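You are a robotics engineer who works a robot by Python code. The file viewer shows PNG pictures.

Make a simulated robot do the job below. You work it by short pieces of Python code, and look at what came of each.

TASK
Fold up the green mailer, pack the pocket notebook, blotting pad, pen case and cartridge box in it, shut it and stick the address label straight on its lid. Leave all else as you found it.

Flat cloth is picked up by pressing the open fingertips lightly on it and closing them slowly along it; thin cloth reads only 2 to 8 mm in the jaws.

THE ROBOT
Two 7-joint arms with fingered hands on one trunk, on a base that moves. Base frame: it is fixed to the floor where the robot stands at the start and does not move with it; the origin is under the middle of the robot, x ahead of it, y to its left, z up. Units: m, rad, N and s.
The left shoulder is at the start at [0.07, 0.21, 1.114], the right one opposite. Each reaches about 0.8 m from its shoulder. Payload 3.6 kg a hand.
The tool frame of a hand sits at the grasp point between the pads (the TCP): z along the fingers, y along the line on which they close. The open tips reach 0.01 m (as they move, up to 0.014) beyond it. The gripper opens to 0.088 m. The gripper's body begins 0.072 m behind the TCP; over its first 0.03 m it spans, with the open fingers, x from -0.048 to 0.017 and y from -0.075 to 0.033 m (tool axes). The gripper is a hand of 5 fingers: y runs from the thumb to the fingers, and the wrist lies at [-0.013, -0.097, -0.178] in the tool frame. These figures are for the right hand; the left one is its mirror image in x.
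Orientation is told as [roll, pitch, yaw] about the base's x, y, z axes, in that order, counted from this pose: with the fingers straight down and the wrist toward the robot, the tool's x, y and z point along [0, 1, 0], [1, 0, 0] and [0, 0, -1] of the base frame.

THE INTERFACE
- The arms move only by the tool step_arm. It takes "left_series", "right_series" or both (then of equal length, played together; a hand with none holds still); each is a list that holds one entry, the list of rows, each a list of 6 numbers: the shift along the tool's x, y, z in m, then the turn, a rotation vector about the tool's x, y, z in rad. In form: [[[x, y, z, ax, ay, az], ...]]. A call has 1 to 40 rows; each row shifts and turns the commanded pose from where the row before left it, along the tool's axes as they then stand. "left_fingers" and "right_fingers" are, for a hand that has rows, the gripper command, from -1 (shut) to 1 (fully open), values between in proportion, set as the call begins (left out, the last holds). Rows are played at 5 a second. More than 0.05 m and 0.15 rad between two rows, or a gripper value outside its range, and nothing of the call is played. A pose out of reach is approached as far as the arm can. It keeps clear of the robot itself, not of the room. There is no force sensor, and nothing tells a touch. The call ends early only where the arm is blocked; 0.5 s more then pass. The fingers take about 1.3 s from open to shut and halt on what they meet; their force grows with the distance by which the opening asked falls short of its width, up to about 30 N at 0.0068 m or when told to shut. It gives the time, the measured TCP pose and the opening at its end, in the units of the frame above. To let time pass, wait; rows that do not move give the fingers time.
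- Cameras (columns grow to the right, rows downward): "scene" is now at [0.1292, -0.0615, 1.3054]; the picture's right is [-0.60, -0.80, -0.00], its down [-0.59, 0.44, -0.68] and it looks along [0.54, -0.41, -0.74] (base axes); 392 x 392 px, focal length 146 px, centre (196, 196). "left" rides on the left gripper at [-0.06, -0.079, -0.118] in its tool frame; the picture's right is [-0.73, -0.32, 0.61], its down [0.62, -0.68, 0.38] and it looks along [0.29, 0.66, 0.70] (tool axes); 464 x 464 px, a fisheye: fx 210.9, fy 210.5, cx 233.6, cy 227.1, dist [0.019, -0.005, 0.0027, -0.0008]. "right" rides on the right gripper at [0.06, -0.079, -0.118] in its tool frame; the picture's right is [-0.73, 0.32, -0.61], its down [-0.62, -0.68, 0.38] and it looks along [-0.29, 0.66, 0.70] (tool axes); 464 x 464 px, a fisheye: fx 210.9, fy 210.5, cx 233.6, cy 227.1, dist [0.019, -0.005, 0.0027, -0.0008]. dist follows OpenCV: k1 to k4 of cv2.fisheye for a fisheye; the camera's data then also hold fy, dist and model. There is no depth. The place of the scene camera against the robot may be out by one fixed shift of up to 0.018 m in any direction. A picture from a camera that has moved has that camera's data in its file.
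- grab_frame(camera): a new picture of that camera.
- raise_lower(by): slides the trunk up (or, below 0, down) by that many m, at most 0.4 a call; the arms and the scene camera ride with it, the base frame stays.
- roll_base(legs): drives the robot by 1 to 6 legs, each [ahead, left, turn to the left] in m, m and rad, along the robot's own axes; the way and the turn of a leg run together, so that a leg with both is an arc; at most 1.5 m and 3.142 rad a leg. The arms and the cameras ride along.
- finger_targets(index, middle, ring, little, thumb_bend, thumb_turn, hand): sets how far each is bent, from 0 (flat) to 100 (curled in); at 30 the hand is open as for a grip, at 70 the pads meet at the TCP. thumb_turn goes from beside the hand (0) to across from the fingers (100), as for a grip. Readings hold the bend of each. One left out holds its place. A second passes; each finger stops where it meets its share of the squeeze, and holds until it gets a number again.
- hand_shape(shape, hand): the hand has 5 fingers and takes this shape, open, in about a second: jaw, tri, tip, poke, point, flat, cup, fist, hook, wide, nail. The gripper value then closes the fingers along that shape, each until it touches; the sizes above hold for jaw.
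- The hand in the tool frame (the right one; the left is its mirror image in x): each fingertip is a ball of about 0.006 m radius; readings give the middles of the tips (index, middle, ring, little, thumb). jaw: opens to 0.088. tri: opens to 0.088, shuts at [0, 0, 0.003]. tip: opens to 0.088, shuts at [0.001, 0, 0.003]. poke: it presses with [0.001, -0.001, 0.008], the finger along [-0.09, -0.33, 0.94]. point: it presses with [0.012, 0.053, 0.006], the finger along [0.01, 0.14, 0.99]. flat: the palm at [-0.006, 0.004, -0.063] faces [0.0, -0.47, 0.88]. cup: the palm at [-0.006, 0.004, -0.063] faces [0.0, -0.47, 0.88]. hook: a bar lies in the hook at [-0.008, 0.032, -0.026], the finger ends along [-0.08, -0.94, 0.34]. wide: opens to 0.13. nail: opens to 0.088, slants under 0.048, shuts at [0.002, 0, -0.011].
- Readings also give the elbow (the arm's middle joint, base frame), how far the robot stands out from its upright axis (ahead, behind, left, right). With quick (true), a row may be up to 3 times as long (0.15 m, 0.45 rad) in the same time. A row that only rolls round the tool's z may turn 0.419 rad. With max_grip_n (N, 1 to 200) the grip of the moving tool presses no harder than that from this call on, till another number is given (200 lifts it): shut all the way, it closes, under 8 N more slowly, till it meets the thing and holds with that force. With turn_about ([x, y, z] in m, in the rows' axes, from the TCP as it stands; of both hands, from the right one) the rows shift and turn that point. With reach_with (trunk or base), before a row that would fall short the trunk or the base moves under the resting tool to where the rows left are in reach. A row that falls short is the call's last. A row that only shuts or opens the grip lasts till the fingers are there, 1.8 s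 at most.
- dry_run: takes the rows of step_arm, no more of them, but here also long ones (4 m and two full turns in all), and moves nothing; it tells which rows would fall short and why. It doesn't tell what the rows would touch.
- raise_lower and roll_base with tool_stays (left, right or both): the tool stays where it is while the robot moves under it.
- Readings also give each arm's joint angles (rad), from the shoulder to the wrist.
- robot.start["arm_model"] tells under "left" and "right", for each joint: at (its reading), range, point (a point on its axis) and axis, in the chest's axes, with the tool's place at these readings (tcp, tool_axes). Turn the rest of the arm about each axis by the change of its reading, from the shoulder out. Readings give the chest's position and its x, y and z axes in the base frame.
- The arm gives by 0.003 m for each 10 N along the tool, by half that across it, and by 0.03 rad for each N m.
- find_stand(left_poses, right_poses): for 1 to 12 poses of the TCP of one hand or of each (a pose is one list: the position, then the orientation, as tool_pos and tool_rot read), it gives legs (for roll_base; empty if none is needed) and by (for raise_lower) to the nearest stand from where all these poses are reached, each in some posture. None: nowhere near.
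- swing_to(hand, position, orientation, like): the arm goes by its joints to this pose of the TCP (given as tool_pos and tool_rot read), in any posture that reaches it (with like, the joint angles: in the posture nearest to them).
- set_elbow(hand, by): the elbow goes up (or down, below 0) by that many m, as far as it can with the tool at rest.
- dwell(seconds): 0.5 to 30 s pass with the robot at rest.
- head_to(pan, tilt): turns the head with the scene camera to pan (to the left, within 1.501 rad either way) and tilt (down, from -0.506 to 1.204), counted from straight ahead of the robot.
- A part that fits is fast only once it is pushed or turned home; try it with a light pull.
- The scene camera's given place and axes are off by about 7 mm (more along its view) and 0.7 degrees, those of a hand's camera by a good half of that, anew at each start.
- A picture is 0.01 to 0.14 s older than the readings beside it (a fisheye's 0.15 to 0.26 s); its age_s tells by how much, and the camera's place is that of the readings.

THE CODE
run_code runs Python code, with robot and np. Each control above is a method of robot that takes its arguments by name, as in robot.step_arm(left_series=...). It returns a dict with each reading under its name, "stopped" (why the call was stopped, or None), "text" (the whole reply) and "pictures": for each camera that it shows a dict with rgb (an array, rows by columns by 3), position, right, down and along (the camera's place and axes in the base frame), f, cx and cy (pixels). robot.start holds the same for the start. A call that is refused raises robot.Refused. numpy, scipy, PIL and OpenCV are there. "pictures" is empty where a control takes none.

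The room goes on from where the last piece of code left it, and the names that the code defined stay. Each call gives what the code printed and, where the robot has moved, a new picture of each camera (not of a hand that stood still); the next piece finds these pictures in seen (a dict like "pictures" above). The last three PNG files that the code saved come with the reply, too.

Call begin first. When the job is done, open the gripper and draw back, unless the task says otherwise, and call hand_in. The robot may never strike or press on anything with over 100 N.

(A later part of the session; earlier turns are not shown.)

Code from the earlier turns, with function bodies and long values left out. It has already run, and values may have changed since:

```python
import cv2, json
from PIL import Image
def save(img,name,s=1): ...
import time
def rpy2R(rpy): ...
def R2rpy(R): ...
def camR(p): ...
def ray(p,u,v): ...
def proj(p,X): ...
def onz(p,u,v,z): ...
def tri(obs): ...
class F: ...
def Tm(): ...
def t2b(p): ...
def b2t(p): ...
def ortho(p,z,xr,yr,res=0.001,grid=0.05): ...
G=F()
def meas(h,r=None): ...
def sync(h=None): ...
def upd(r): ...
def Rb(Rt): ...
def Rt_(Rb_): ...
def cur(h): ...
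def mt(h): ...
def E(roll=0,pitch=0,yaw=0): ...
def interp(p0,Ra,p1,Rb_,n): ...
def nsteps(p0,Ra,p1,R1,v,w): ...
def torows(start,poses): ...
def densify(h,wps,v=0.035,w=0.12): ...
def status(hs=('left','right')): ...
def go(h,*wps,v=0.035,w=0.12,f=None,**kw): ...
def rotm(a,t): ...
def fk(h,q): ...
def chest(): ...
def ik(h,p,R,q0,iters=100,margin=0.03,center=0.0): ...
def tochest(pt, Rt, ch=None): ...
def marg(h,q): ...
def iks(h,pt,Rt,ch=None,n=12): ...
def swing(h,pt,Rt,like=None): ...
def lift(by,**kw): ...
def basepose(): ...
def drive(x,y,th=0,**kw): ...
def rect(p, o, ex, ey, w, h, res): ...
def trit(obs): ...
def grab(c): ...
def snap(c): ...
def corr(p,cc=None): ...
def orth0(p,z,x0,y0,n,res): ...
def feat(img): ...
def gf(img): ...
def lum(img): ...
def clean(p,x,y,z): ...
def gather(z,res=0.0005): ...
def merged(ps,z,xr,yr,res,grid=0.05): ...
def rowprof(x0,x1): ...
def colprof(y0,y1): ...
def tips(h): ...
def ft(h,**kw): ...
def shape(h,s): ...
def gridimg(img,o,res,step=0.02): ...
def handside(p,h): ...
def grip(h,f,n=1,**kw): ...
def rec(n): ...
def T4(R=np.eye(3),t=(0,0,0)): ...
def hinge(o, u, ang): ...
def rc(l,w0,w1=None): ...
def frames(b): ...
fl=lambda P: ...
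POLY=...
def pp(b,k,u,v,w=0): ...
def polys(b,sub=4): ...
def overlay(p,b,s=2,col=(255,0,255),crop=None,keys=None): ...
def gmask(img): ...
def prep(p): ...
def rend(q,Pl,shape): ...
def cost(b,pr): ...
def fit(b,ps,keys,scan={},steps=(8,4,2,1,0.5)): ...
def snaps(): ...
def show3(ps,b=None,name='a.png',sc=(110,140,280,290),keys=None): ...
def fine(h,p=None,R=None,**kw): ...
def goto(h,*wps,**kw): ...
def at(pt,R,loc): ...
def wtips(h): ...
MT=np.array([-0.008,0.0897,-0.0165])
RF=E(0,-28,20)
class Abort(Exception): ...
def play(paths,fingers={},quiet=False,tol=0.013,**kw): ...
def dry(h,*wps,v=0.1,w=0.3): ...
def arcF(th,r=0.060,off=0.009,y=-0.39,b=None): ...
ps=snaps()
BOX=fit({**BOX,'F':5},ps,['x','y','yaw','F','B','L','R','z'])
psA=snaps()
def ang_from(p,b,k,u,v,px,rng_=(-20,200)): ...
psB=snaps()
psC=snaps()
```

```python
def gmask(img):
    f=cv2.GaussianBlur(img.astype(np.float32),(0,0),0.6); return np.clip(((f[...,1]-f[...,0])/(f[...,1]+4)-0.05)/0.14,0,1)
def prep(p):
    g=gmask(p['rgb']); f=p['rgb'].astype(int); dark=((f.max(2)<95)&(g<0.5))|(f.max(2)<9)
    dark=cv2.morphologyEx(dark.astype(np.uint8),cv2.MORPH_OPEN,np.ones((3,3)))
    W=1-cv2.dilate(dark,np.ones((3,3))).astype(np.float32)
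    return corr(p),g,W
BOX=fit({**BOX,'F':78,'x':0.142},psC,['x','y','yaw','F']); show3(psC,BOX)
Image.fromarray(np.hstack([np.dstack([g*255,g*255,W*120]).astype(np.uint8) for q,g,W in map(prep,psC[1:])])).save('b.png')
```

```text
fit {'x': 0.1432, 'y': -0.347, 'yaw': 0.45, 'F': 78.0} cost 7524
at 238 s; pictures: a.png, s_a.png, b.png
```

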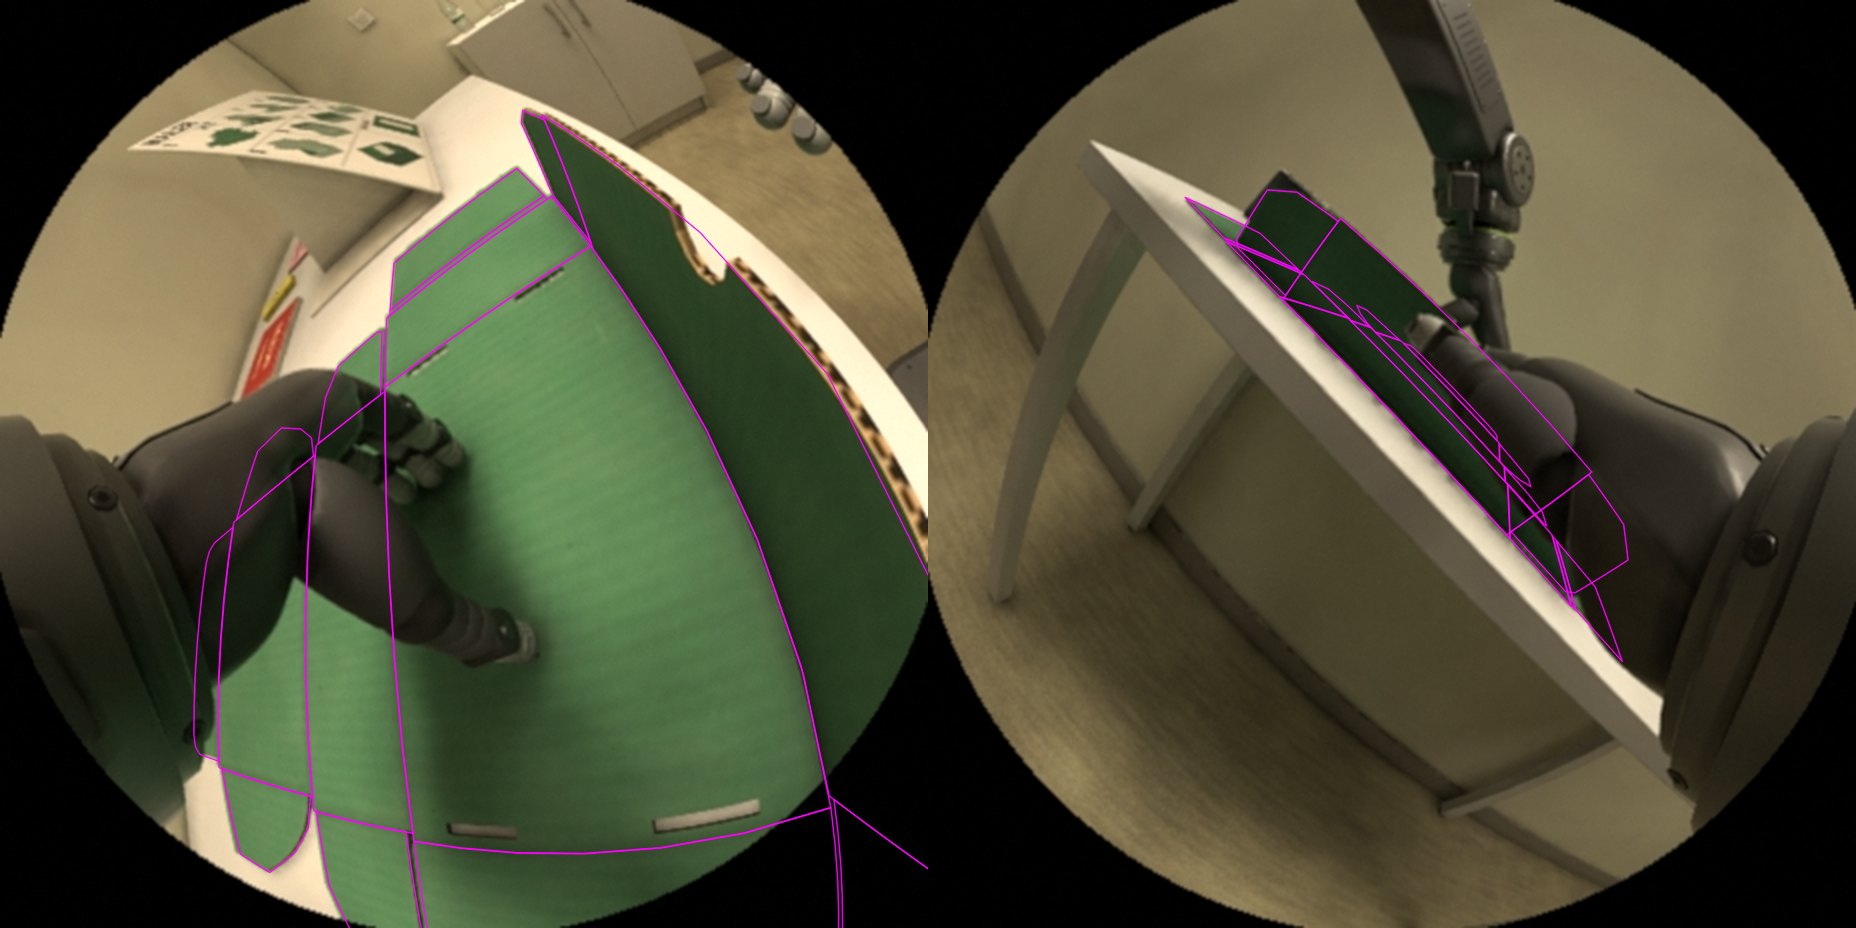

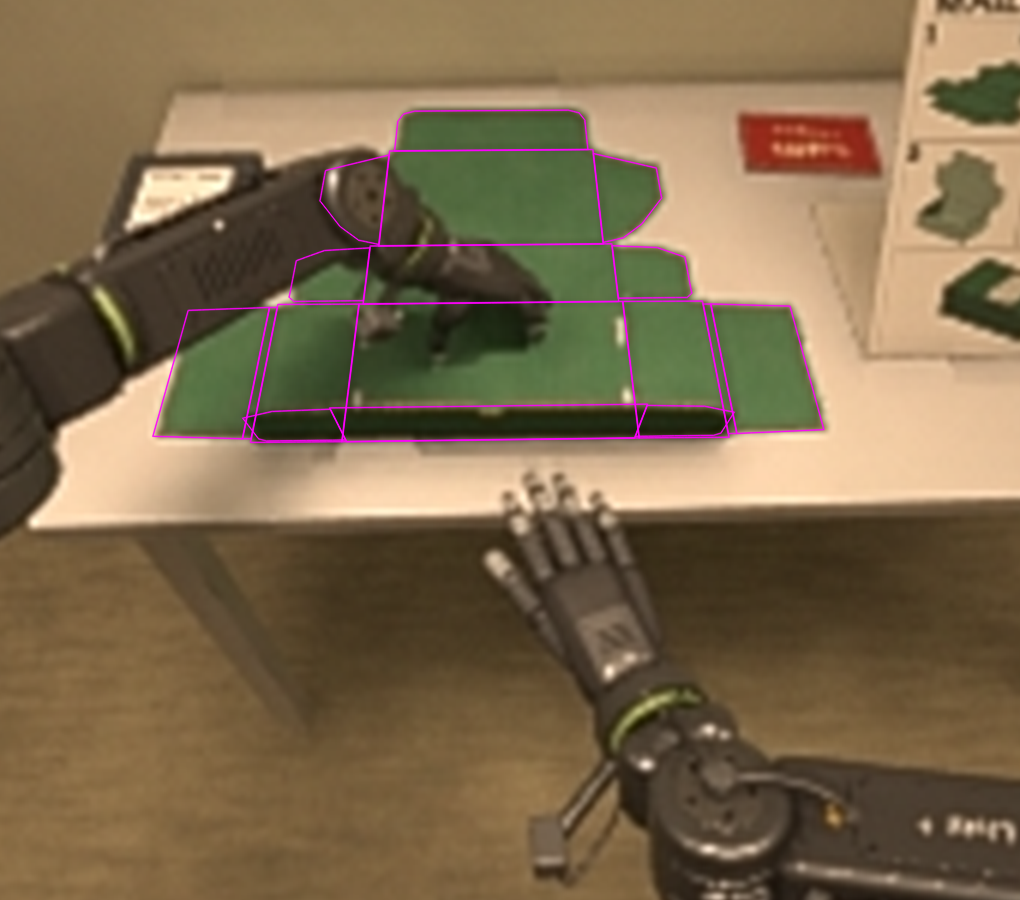

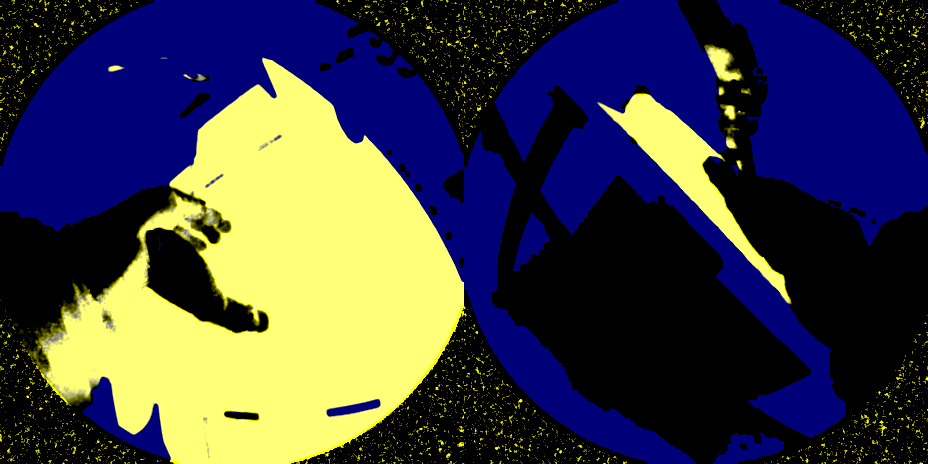

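```python
go('right',at(arcF(72,0.056,y=-0.372),RF,MT),v=0.015,quiet=True)
go('right',*[at(arcF(t,0.056,y=-0.372),RF,MT) for t in (80,90,100,110)],v=0.008,quiet=True)
psA=snaps()
go('right',*[at(arcF(t,0.056,y=-0.372),RF,MT) for t in (120,128,135)],v=0.008)
psB=snaps(); status(['left'])
go('right',*[at(arcF(t,0.056,y=-0.372),RF,MT) for t in (120,105,90,80)],at(arcF(80,0.056,y=-0.372)+[-0.04,0,0.01],RF,MT),v=0.01,quiet=True)
psC=snaps()
fit({**BOX,'F':110},psA,['x','y','yaw','F']); bB=fit({**BOX,'F':135},psB,['x','y','yaw','F']); BOX=fit({**BOX,'F':88},psC,['x','y','yaw','F'])
Image.fromarray(np.hstack([overlay(p[1],b,2,keys=['F','base']) for p,b in ((psB,bB),(psC,BOX))])).save('a.png')
```

```text
right t-pos [ 0.0342 -0.3874  0.7705] rpy [ -0.2 -28.5  20.3] err mm [-0.1  1.8 -0.8] rot err [-0.  -0.5  0.2] w 0.0 q [0.534, 0.607, -1.415, 1.789, -0.578, -0.841, 1.52] elb [-0.23 -0.71  0.97]
left t-pos [ 0.1585 -0.3425  0.792 ] rpy [  0.3  -0.3 -75.1] err mm [0.5 2.5 4. ] rot err [-0.2 -0.4 -0.1] w 0.0717 q [1.052, 0.211, -1.339, 0.822, 1.655, -0.846, -0.956] elb [-0.1  -0.11  1.06]
fit {'x': 0.1432, 'y': -0.3518, 'yaw': 0.45, 'F': 106.5} cost 6491
fit {'x': 0.1492, 'y': -0.3491, 'yaw': 0.45, 'F': 123.5} cost 4355
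fit {'x': 0.1501, 'y': -0.3506, 'yaw': 1.5, 'F': 88.0} cost 6120
at 246 s; pictures: scene, right, a.png
```

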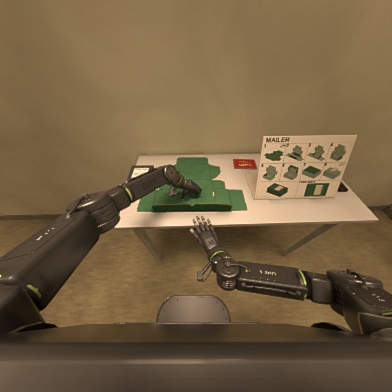

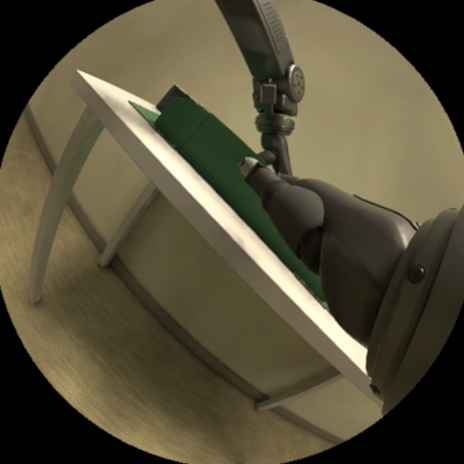

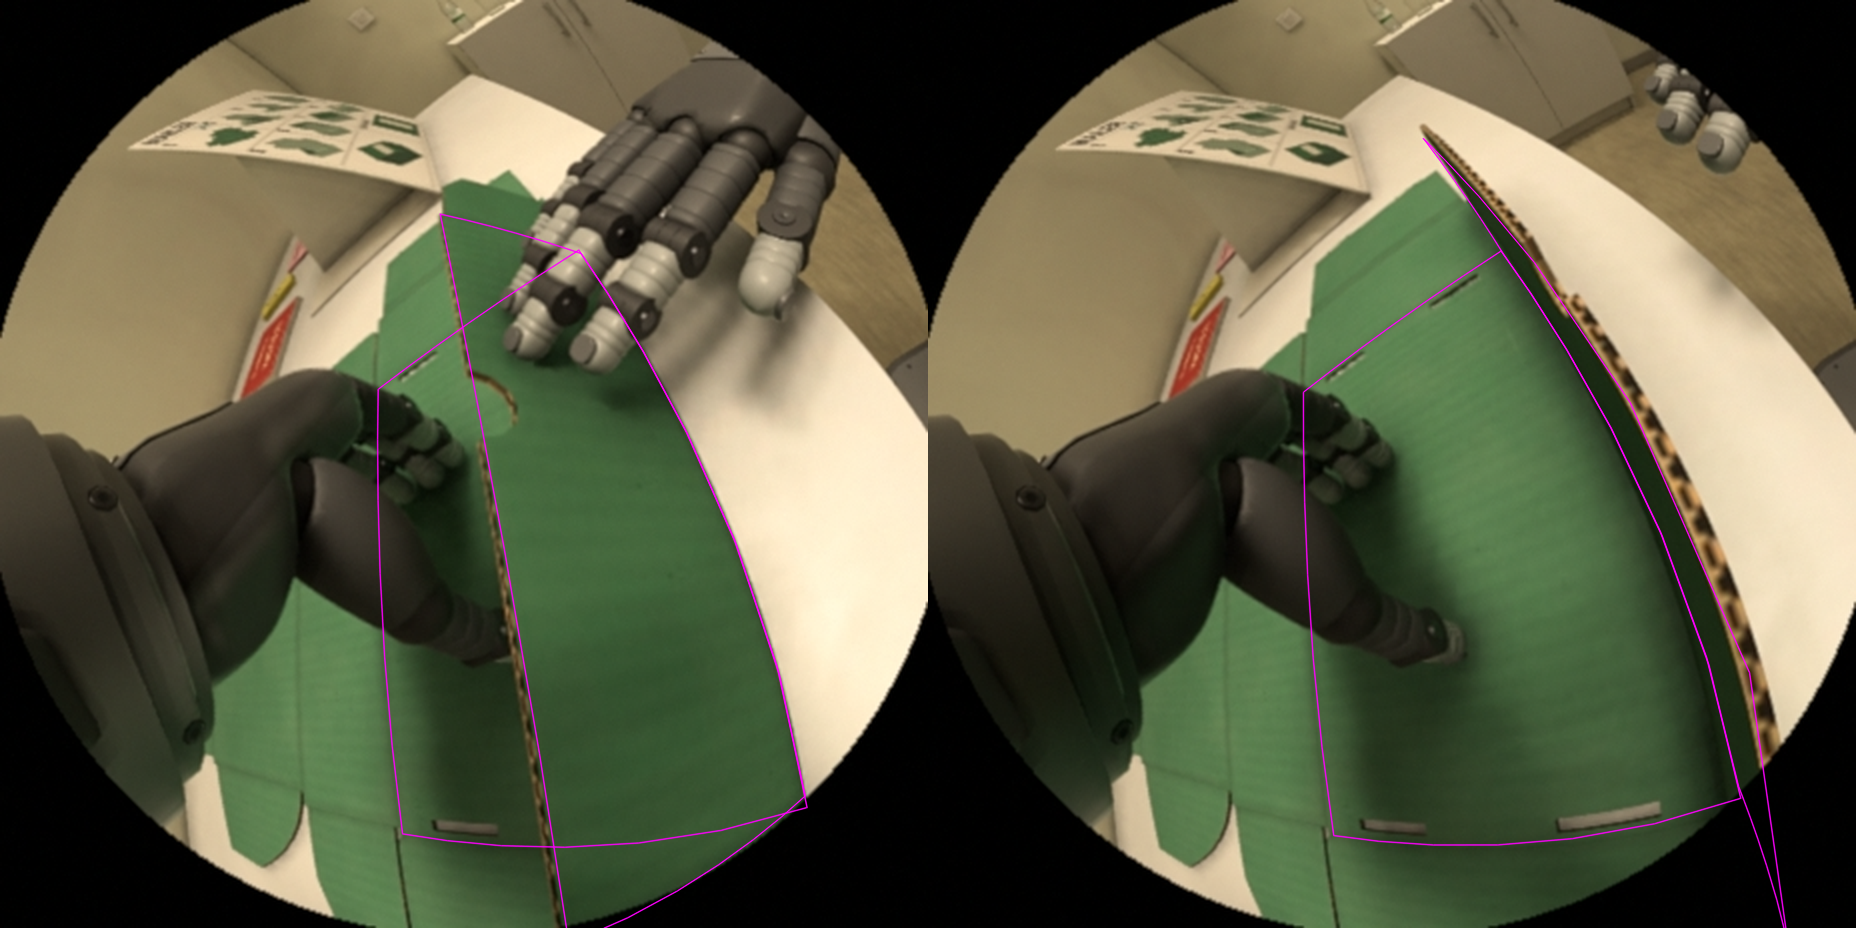

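```python
go('right',at([-0.02,-0.48,0.86],RF,MT),([-0.02,-0.56,0.92],E(0,-10,20)))
shape('right','jaw')
go('left',([0.158,-0.345,0.7895],None),v=0.005,quiet=True)
go('left',([0.098,-0.365,0.7895],None),v=0.006)
go('left',([0.098,-0.365,0.82],None),v=0.008,quiet=True)
go('left',([0.098,-0.33,0.93],None),([0.06,-0.17,0.98],E(0,5,-25)))
ps=snaps(); BOX=fit({**BOX,'x':BOX['x']-0.06,'y':BOX['y']-0.02},ps,['x','y','yaw','F','FL','FR']); show3(ps,BOX)
```

```text
right t-pos [-0.0186 -0.5593  0.9166] rpy [  0.1 -10.   20.1] err mm [ 1.4  0.7 -3.4] rot err [ 0.1 -0.   0.1] w 0.0 q [0.864, 1.328, -1.34, 2.391, 0.408, -0.843, 1.063] elb [-0.29 -0.85  1.14]
left t-pos [ 0.1    -0.3634  0.7935] rpy [  0.3  -0.2 -74.9] err mm [2.  1.6 4. ] rot err [-0.1 -0.4  0.1] w 0.0721 q [1.035, 0.363, -1.47, 1.23, 1.471, -0.74, -0.59] elb [-0.11 -0.06  1.06]
left t-pos [ 0.0593 -0.1683  0.9841] rpy [ -0.1   4.8 -25.4] err mm [-0.7  1.7  4.1] rot err [-0.2 -0.2 -0.4] w 0.0722 q [1.3, 1.047, -1.377, 2.059, 1.11, -1.126, 0.635] elb [-0.19  0.11  1.17]
fit {'x': 0.1516, 'y': -0.349, 'yaw': 0.3, 'F': 104.0, 'FL': 32.0, 'FR': 8.0} cost 4491
at 257 s; pictures: scene, right, left, a.png, s_a.png
```

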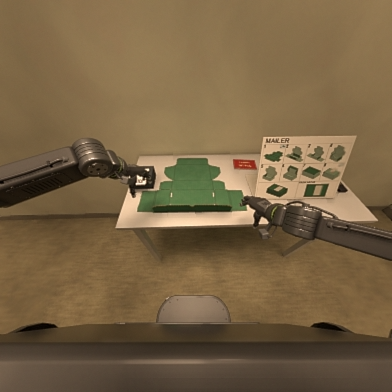

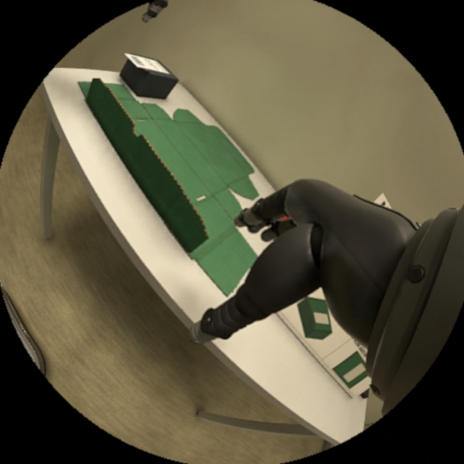

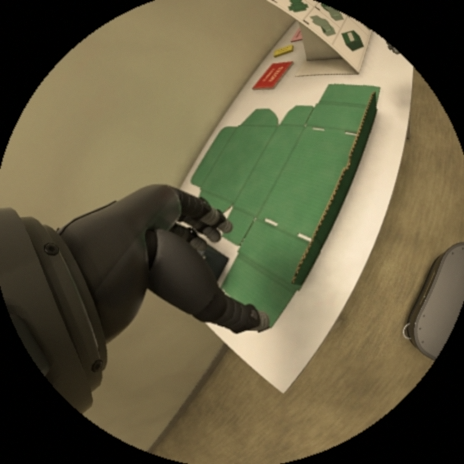

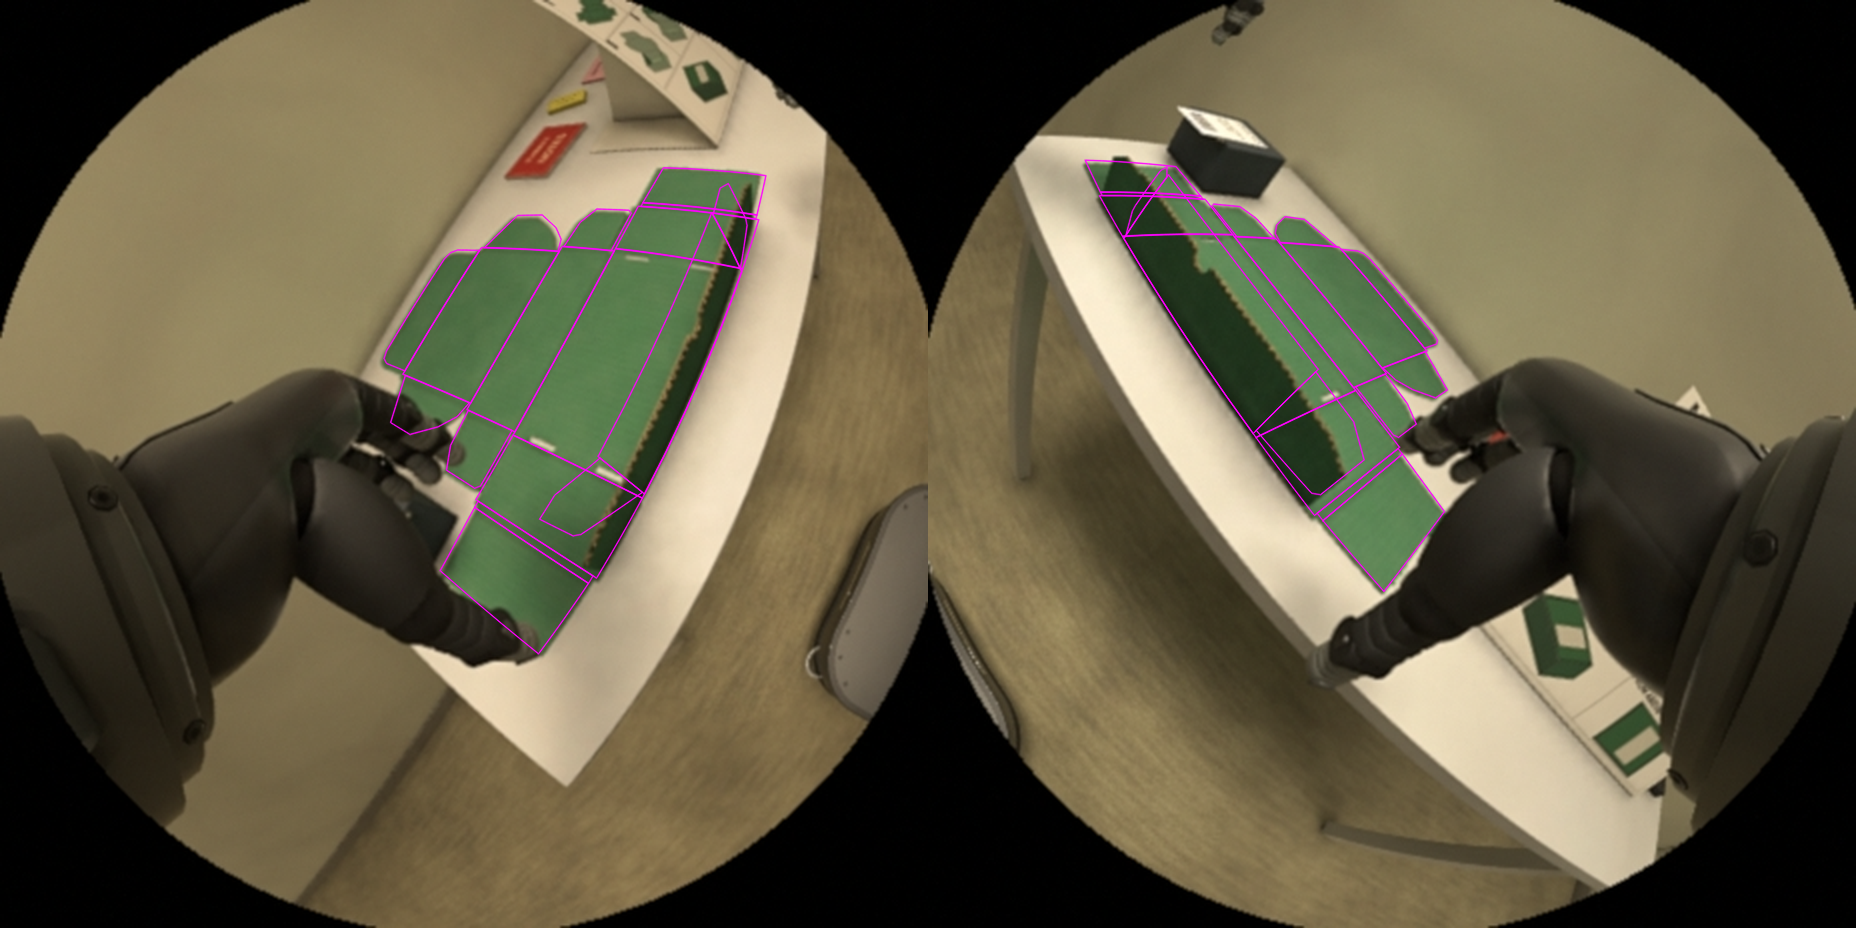

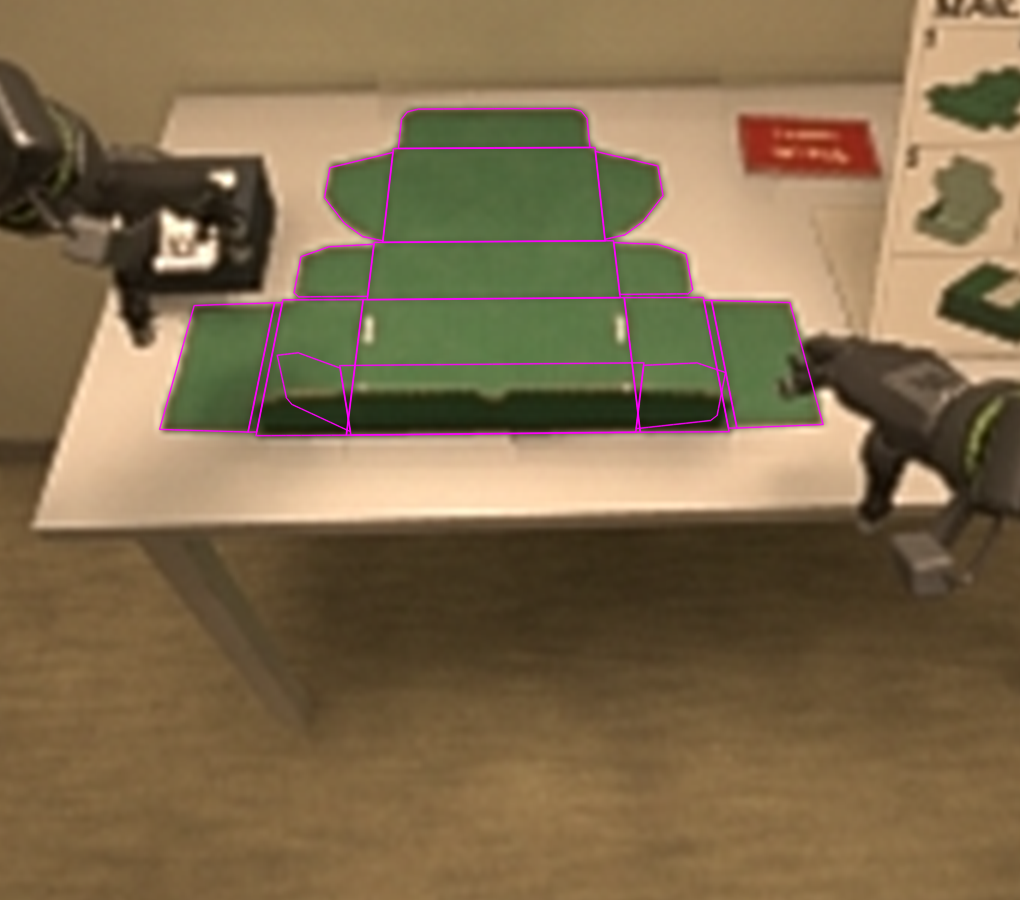

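```python
RAYS={}
def camrays(p):
    c=p['cam']
    if c not in RAYS:
        H,W_=p['rgb'].shape[:2]; U,V=np.meshgrid(np.arange(W_),np.arange(H)); x=(U-p['cx'])/p['f']; y=(V-p['cy'])/p.get('fy',p['f'])
        if p.get('model')=='fisheye':
            rd=np.maximum(np.hypot(x,y),1e-9); k=p['dist']; th=rd.copy()
            for _ in range(15): th=rd/(1+k[0]*th**2+k[1]*th**4+k[2]*th**6+k[3]*th**8)
            d=np.dstack([np.sin(th)*x/rd,np.sin(th)*y/rd,np.cos(th)])
        else:
            d=np.dstack([x,y,np.ones_like(x)]); d/=np.linalg.norm(d,axis=2)[...,None]
        RAYS[c]=d.astype(np.float32)
    return RAYS[c]
def prep(p):
    q=corr(p); g=gmask(p['rgb']); f=p['rgb'].astype(np.float32); fb=cv2.GaussianBlur(f,(0,0),0.7)
    g=np.clip(((fb[...,1]-np.maximum(fb[...,0],fb[...,2]))/(fb[...,1]+4)-0.07)/0.16,0,1)
    dark=((fb.max(2)<85)&(g<0.7))|(fb.max(2)<9)
    dark=cv2.morphologyEx(dark.astype(np.uint8),cv2.MORPH_OPEN,np.ones((3,3)))
    W=1-cv2.dilate(dark,np.ones((3,3))).astype(np.float32)
    if p['cam']!='scene':
        U,V=np.meshgrid(np.arange(464),np.arange(464)); W*=np.hypot(U-232,V-230)<232
        W*=~(((U>345) if p['cam']=='right' else (U<119))&(V>185))
    D=(camrays(p)@(Tm().T@camR(q)).T.astype(np.float32))
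    return dict(q=q,g=g,W=W,D=D,o=b2t(q['position']),I=np.log(fb[...,1]+8),w=3.0 if p['cam']=='scene' else 1.0)
KEYS=list(POLY)
def idmap(pr,Pl,M):
    H,W_=pr['g'].shape; ID=np.zeros((H,W_),np.int32); Z=np.full((H,W_),1e9,np.float32)
    for i,k in enumerate(KEYS):
        uv=np.clip(proj(pr['q'],t2b(Pl[k])),-1500,2000)
        x0,y0=np.maximum(np.floor(uv.min(0)).astype(int),0); x1,y1=np.minimum(np.ceil(uv.max(0)).astype(int)+1,[W_,H])
        if x1<=x0 or y1<=y0: continue
        m=np.zeros((y1-y0,x1-x0),np.uint8); cv2.fillPoly(m,[np.round((uv-[x0,y0])*16).astype(np.int32)],1,cv2.LINE_8,4)
        n=M[k][:3,2]; den=pr['D'][y0:y1,x0:x1]@n.astype(np.float32); t=np.abs((n@(M[k][:3,3]-pr['o']))/(den+1e-9))
        z=Z[y0:y1,x0:x1]; s=(m>0)&(t<z); z[s]=t[s]; ID[y0:y1,x0:x1][s]=i+1
    return ID
def cost(b,prs):
    M=frames(b); Pl=polys(b,6); c=0
    for pr in prs:
        ID=idmap(pr,Pl,M); g,W,I=pr['g'],pr['W'],pr['I']
        sil=(((ID>0)-g)**2*W).sum()
        s=(ID>0)&(g>0.8)&(W>0); ids=ID[s]; v=I[s]
        mu=np.bincount(ids,v,len(KEYS)+1)/np.maximum(np.bincount(ids,None,len(KEYS)+1),1)
        c+=pr['w']*(sil+np.minimum(((v-mu[ids])/0.55)**2,1).sum())
    return float(c)
t0=time.time()
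BOX=fit({**BOX,'F':85,'FL':0,'FR':0},ps,['x','y','yaw','F','FL','FR'],steps=(4,2,1)); print(time.time()-t0); show3(ps,BOX)
```

```text
fit {'x': 0.1522, 'y': -0.3472, 'yaw': 0.6, 'F': 82.0, 'FL': 0.0, 'FR': -2.0} cost 7282
2.1878912448883057
at 257 s; pictures: a.png, s_a.png
```

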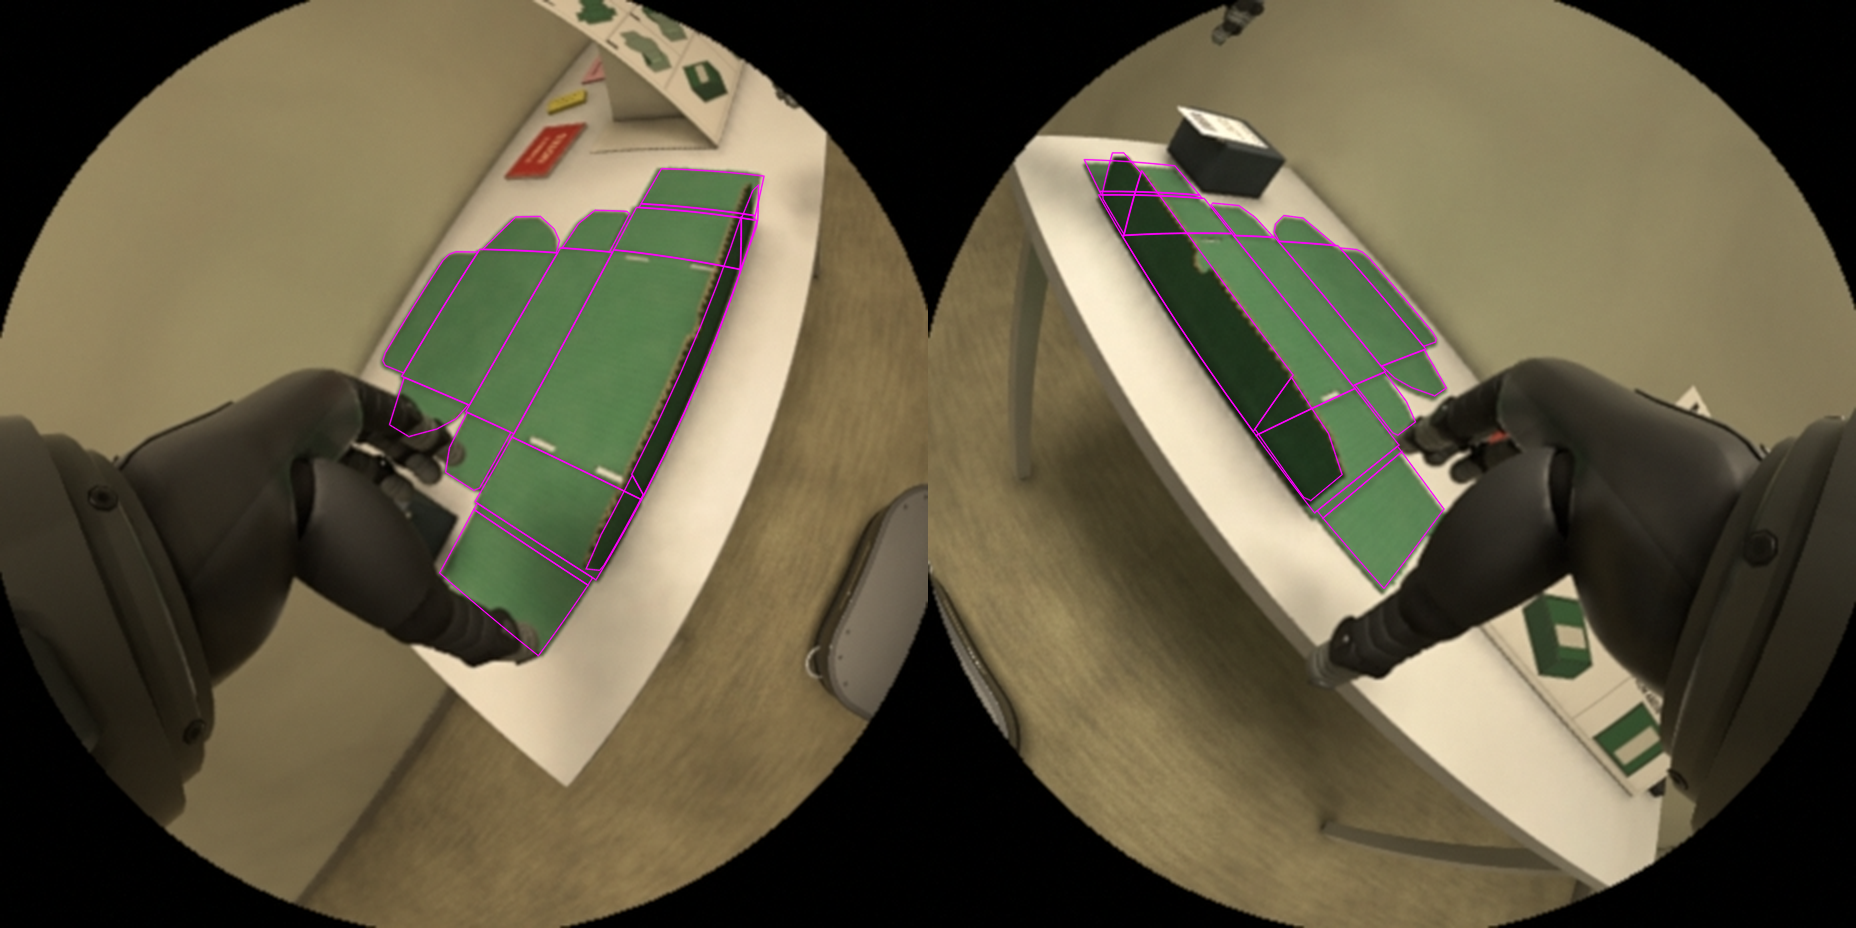

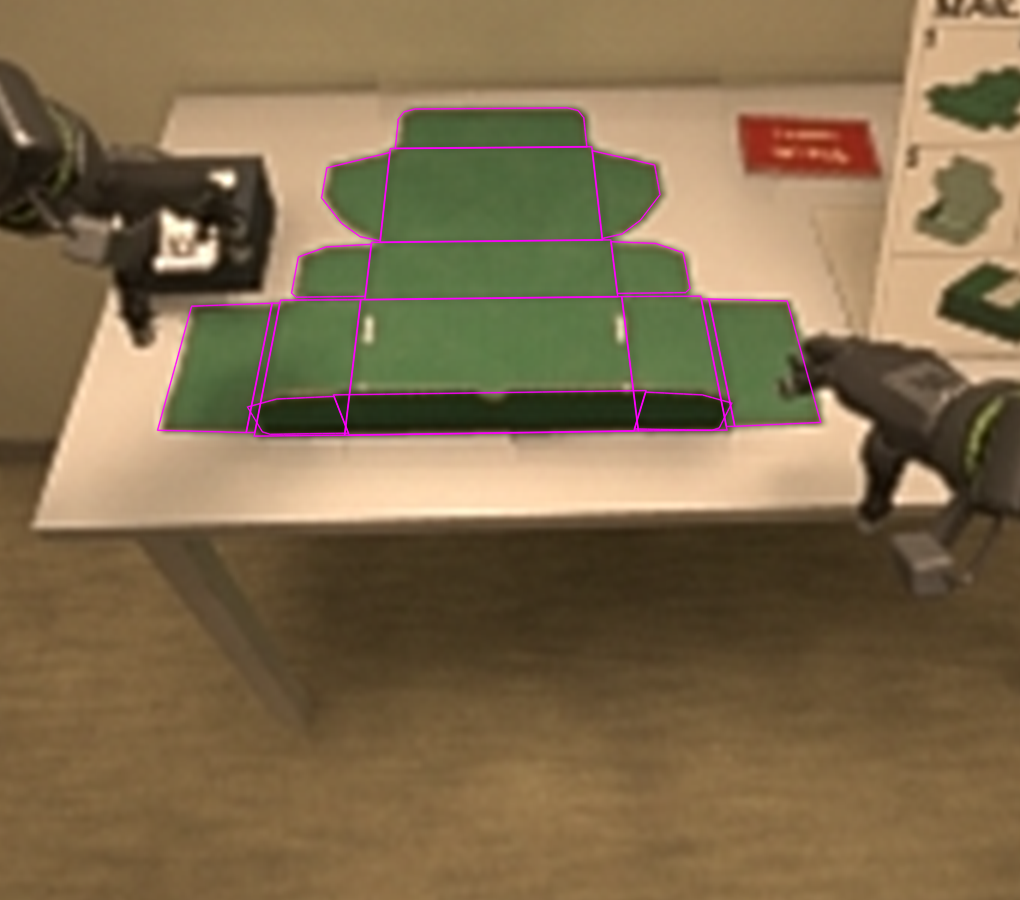

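```python
BOX.update(FR=0,y=-0.349)
sync()
go('left',([0.0,-0.17,1.0],E(0,0,-25)),quiet=True); go('right',([-0.02,-0.56,0.98],E(0,-10,20)),quiet=True)
drive(-0.345,-0.29,0); upd(robot.dwell(seconds=0.6)); sync(); status()
shape('right','tri'); shape('left','flat')
MTL=MT*[-1,1,1]
LB=E(0,0,-90)
dry('right',([0.07,-0.30,0.92],E(0,-8,0)),([0.07,-0.30,0.826],None),([0.01,-0.32,0.83],None),([0.01,-0.32,0.87],E(6,-5,0)),([0.01,-0.32,0.83],E(0,-8,0)),([0.01,-0.32,0.92],None),([0.06,-0.37,0.92],E(0,0,85)),([0.06,-0.37,0.79],None))
dry('left',at([0.22,-0.2,0.95],LB,MTL),at([0.24,-0.22,0.79],LB,MTL),at([0.225,-0.28,0.79],LB,MTL),at([0.18,-0.28,0.85],LB,MTL),at([0.135,-0.28,0.835],LB,MTL))
```

```text
base [-0.3448 -0.287  -0.001 ] chest [-0.3441 -0.2899  1.2075]
left t-pos [ 0.0948 -0.1058  1.0008] rpy [  0.1   0.2 -24.1] err mm [0. 0. 0.] rot err [0. 0. 0.] w 0.0722 q [1.265, 1.194, -1.344, 2.34, 1.0, -1.133, 0.805] elb [-0.14  0.2   1.17]
right t-pos [ 0.0738 -0.4939  0.9788] rpy [  0.2 -10.1  20.6] err mm [0. 0. 0.] rot err [0. 0. 0.] w 0.0822 q [0.977, 1.379, -1.253, 2.485, 0.634, -0.937, 0.986] elb [-0.2  -0.79  1.17]
15 rows: ['right hand would fall short: row 5, 7 (row 5: joint 3, 6 at its end (1 is at the shoulder); short by 0.009 m and 0.0 rad; another posture of the arm reaches the last pose; with reach_with the robot looks for a place from which the rows are in reach)']
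9 rows: ['every row is in reach']
at 264 s; pictures: scene, right, left
```

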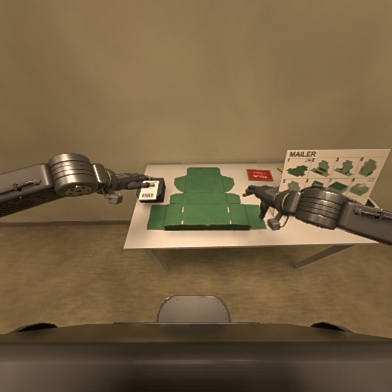

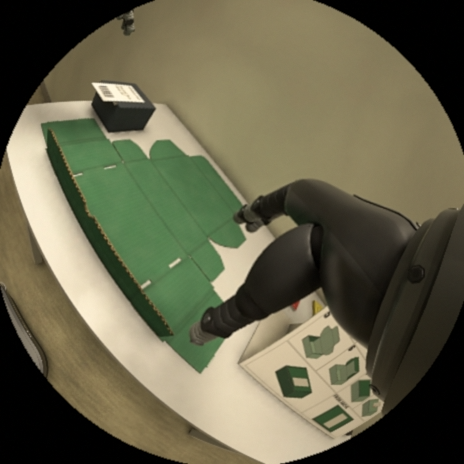

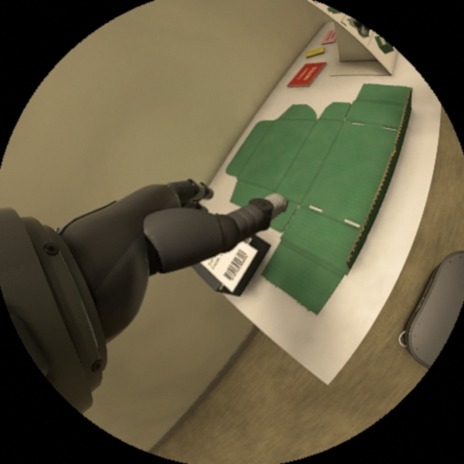

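```python
def RX(a): return rotm([1,0,0],np.radians(a))
def RY(a): return rotm([0,1,0],np.radians(a))
def RZ(a): return rotm([0,0,1],np.radians(a))
def track(h,wps,q=None,ch=None,v=0.04,w=0.15,start=None,verbose=True):
    q=np.array(G.r[h+'_joint angles'] if q is None else q); p,R=start or cur(h); out=[]
    for k,(a,A) in enumerate(wps):
        a=p if a is None else np.array(a,float); A=R if A is None else A; ok=True
        for pt,Rt in interp(p,R,a,A,nsteps(p,R,a,A,v,w)):
            q,o=ik(h,*tochest(pt,Rt,ch),q,center=0.02,iters=60); ok&=o
        p,R=a,A; out.append((q,ok))
        if verbose: print(k,'ok' if ok else 'FAIL',q.round(2),'margin %.2f'%marg(h,q))
    return out
RP=RY(-8)@E(25,0,0)
wps=[([0.07,-0.30,0.92],RP),([0.07,-0.30,0.826],None),([0.01,-0.32,0.83],None),([0.01,-0.32,0.87],RX(6)@RY(3)@RP),([0.01,-0.32,0.83],RP),([0.01,-0.32,0.92],None),([0.06,-0.37,0.92],E(0,0,85)),([0.06,-0.37,0.79],None)]
dry('right',*wps); track('right',wps)
ps=snaps(); BOX=fit(BOX,ps,['x','y','yaw','F'],steps=(4,2,1))
```

```text
16 rows: ['every row is in reach']
0 ok [ 0.76  0.7  -1.33  2.32  0.15 -1.28  1.66] margin 0.13
1 ok [ 0.57  0.67 -1.36  2.1  -0.08 -1.06  1.68] margin 0.36
2 ok [ 0.4   0.77 -1.34  2.28 -0.22 -1.11  1.69] margin 0.23
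3 ok [ 0.43  0.83 -1.26  2.38 -0.06 -1.09  1.7 ] margin 0.13
4 ok [ 0.36  0.76 -1.3   2.28 -0.21 -1.11  1.66] margin 0.23
5 FAIL [ 0.59  0.77 -1.3   2.48  0.01 -1.35  1.64] margin 0.03
6 FAIL [ 1.28  0.91 -1.6   2.06  1.55 -0.82 -0.42] margin 0.45
7 ok [ 0.99  0.8  -1.61  1.81  1.42 -0.66 -0.61] margin 0.71
fit {'x': 0.1522, 'y': -0.3526, 'yaw': 0.6, 'F': 82.0} cost 7584
at 264 s; pictures: scene
```

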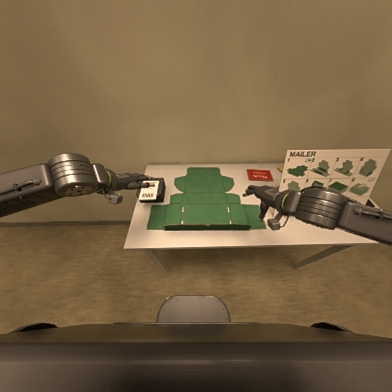

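```python
BOX['y']=-0.350
pc=pp(BOX,'F',0.050,-0.05,-0.0015); print(pc)
goto('right',(pc+[-0.008,-0.02,0.075],RP),f=0.0)
goto('right',(pc,RP),v=0.015)
grip('right',-1,n=1,max_grip_n=12); upd(robot.dwell(seconds=0.5)); status(['right']); print(G.r['right_bend'],tips('right'))
ps=snaps(); b=fit(BOX,ps,['x','y','yaw','F'],steps=(4,2,1)); show3(ps,b)
```

```text
[ 0.0707 -0.3009  0.8313]
right t-pos [ 0.0631 -0.322   0.9061] rpy [24.9 -8.3  0.1] err mm [ 0.3 -1.2 -0.2] rot err [-0.1 -0.3  0.1] w 0.0427 q [0.674, 0.778, -1.295, 2.351, 0.099, -1.223, 1.635] elb [-0.12 -0.7   1.02]
right t-pos [ 0.0718 -0.2972  0.8253] rpy [25.6 -7.3 -0.2] err mm [ 1.1  3.6 -6. ] rot err [ 0.6  0.7 -0.1] w 0.0437 q [0.585, 0.665, -1.375, 2.094, -0.066, -1.056, 1.702] elb [-0.13 -0.66  1.  ]
right t-pos [ 0.0713 -0.2973  0.8251] rpy [25.8 -7.2 -0.2] err mm [ 0.6  3.6 -6.2] rot err [ 0.8  0.8 -0.1] w 0.0001 q [0.583, 0.667, -1.374, 2.093, -0.068, -1.049, 1.703] elb [-0.13 -0.66  1.  ]
[71.0, 72.0, 98.0, 100.0, 66.0, 100.0] [[ 0.0091 -0.0012  0.0022]
 [-0.0082  0.001  -0.0002]
 [-0.0214 -0.0043 -0.0516]
 [-0.0305 -0.0059 -0.0573]
 [ 0.0007 -0.0112  0.0016]]
fit {'x': 0.1486, 'y': -0.3566, 'yaw': -3.0, 'F': 74.0} cost 7183
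at 272 s; pictures: scene, right, left, a.png, s_a.png
```

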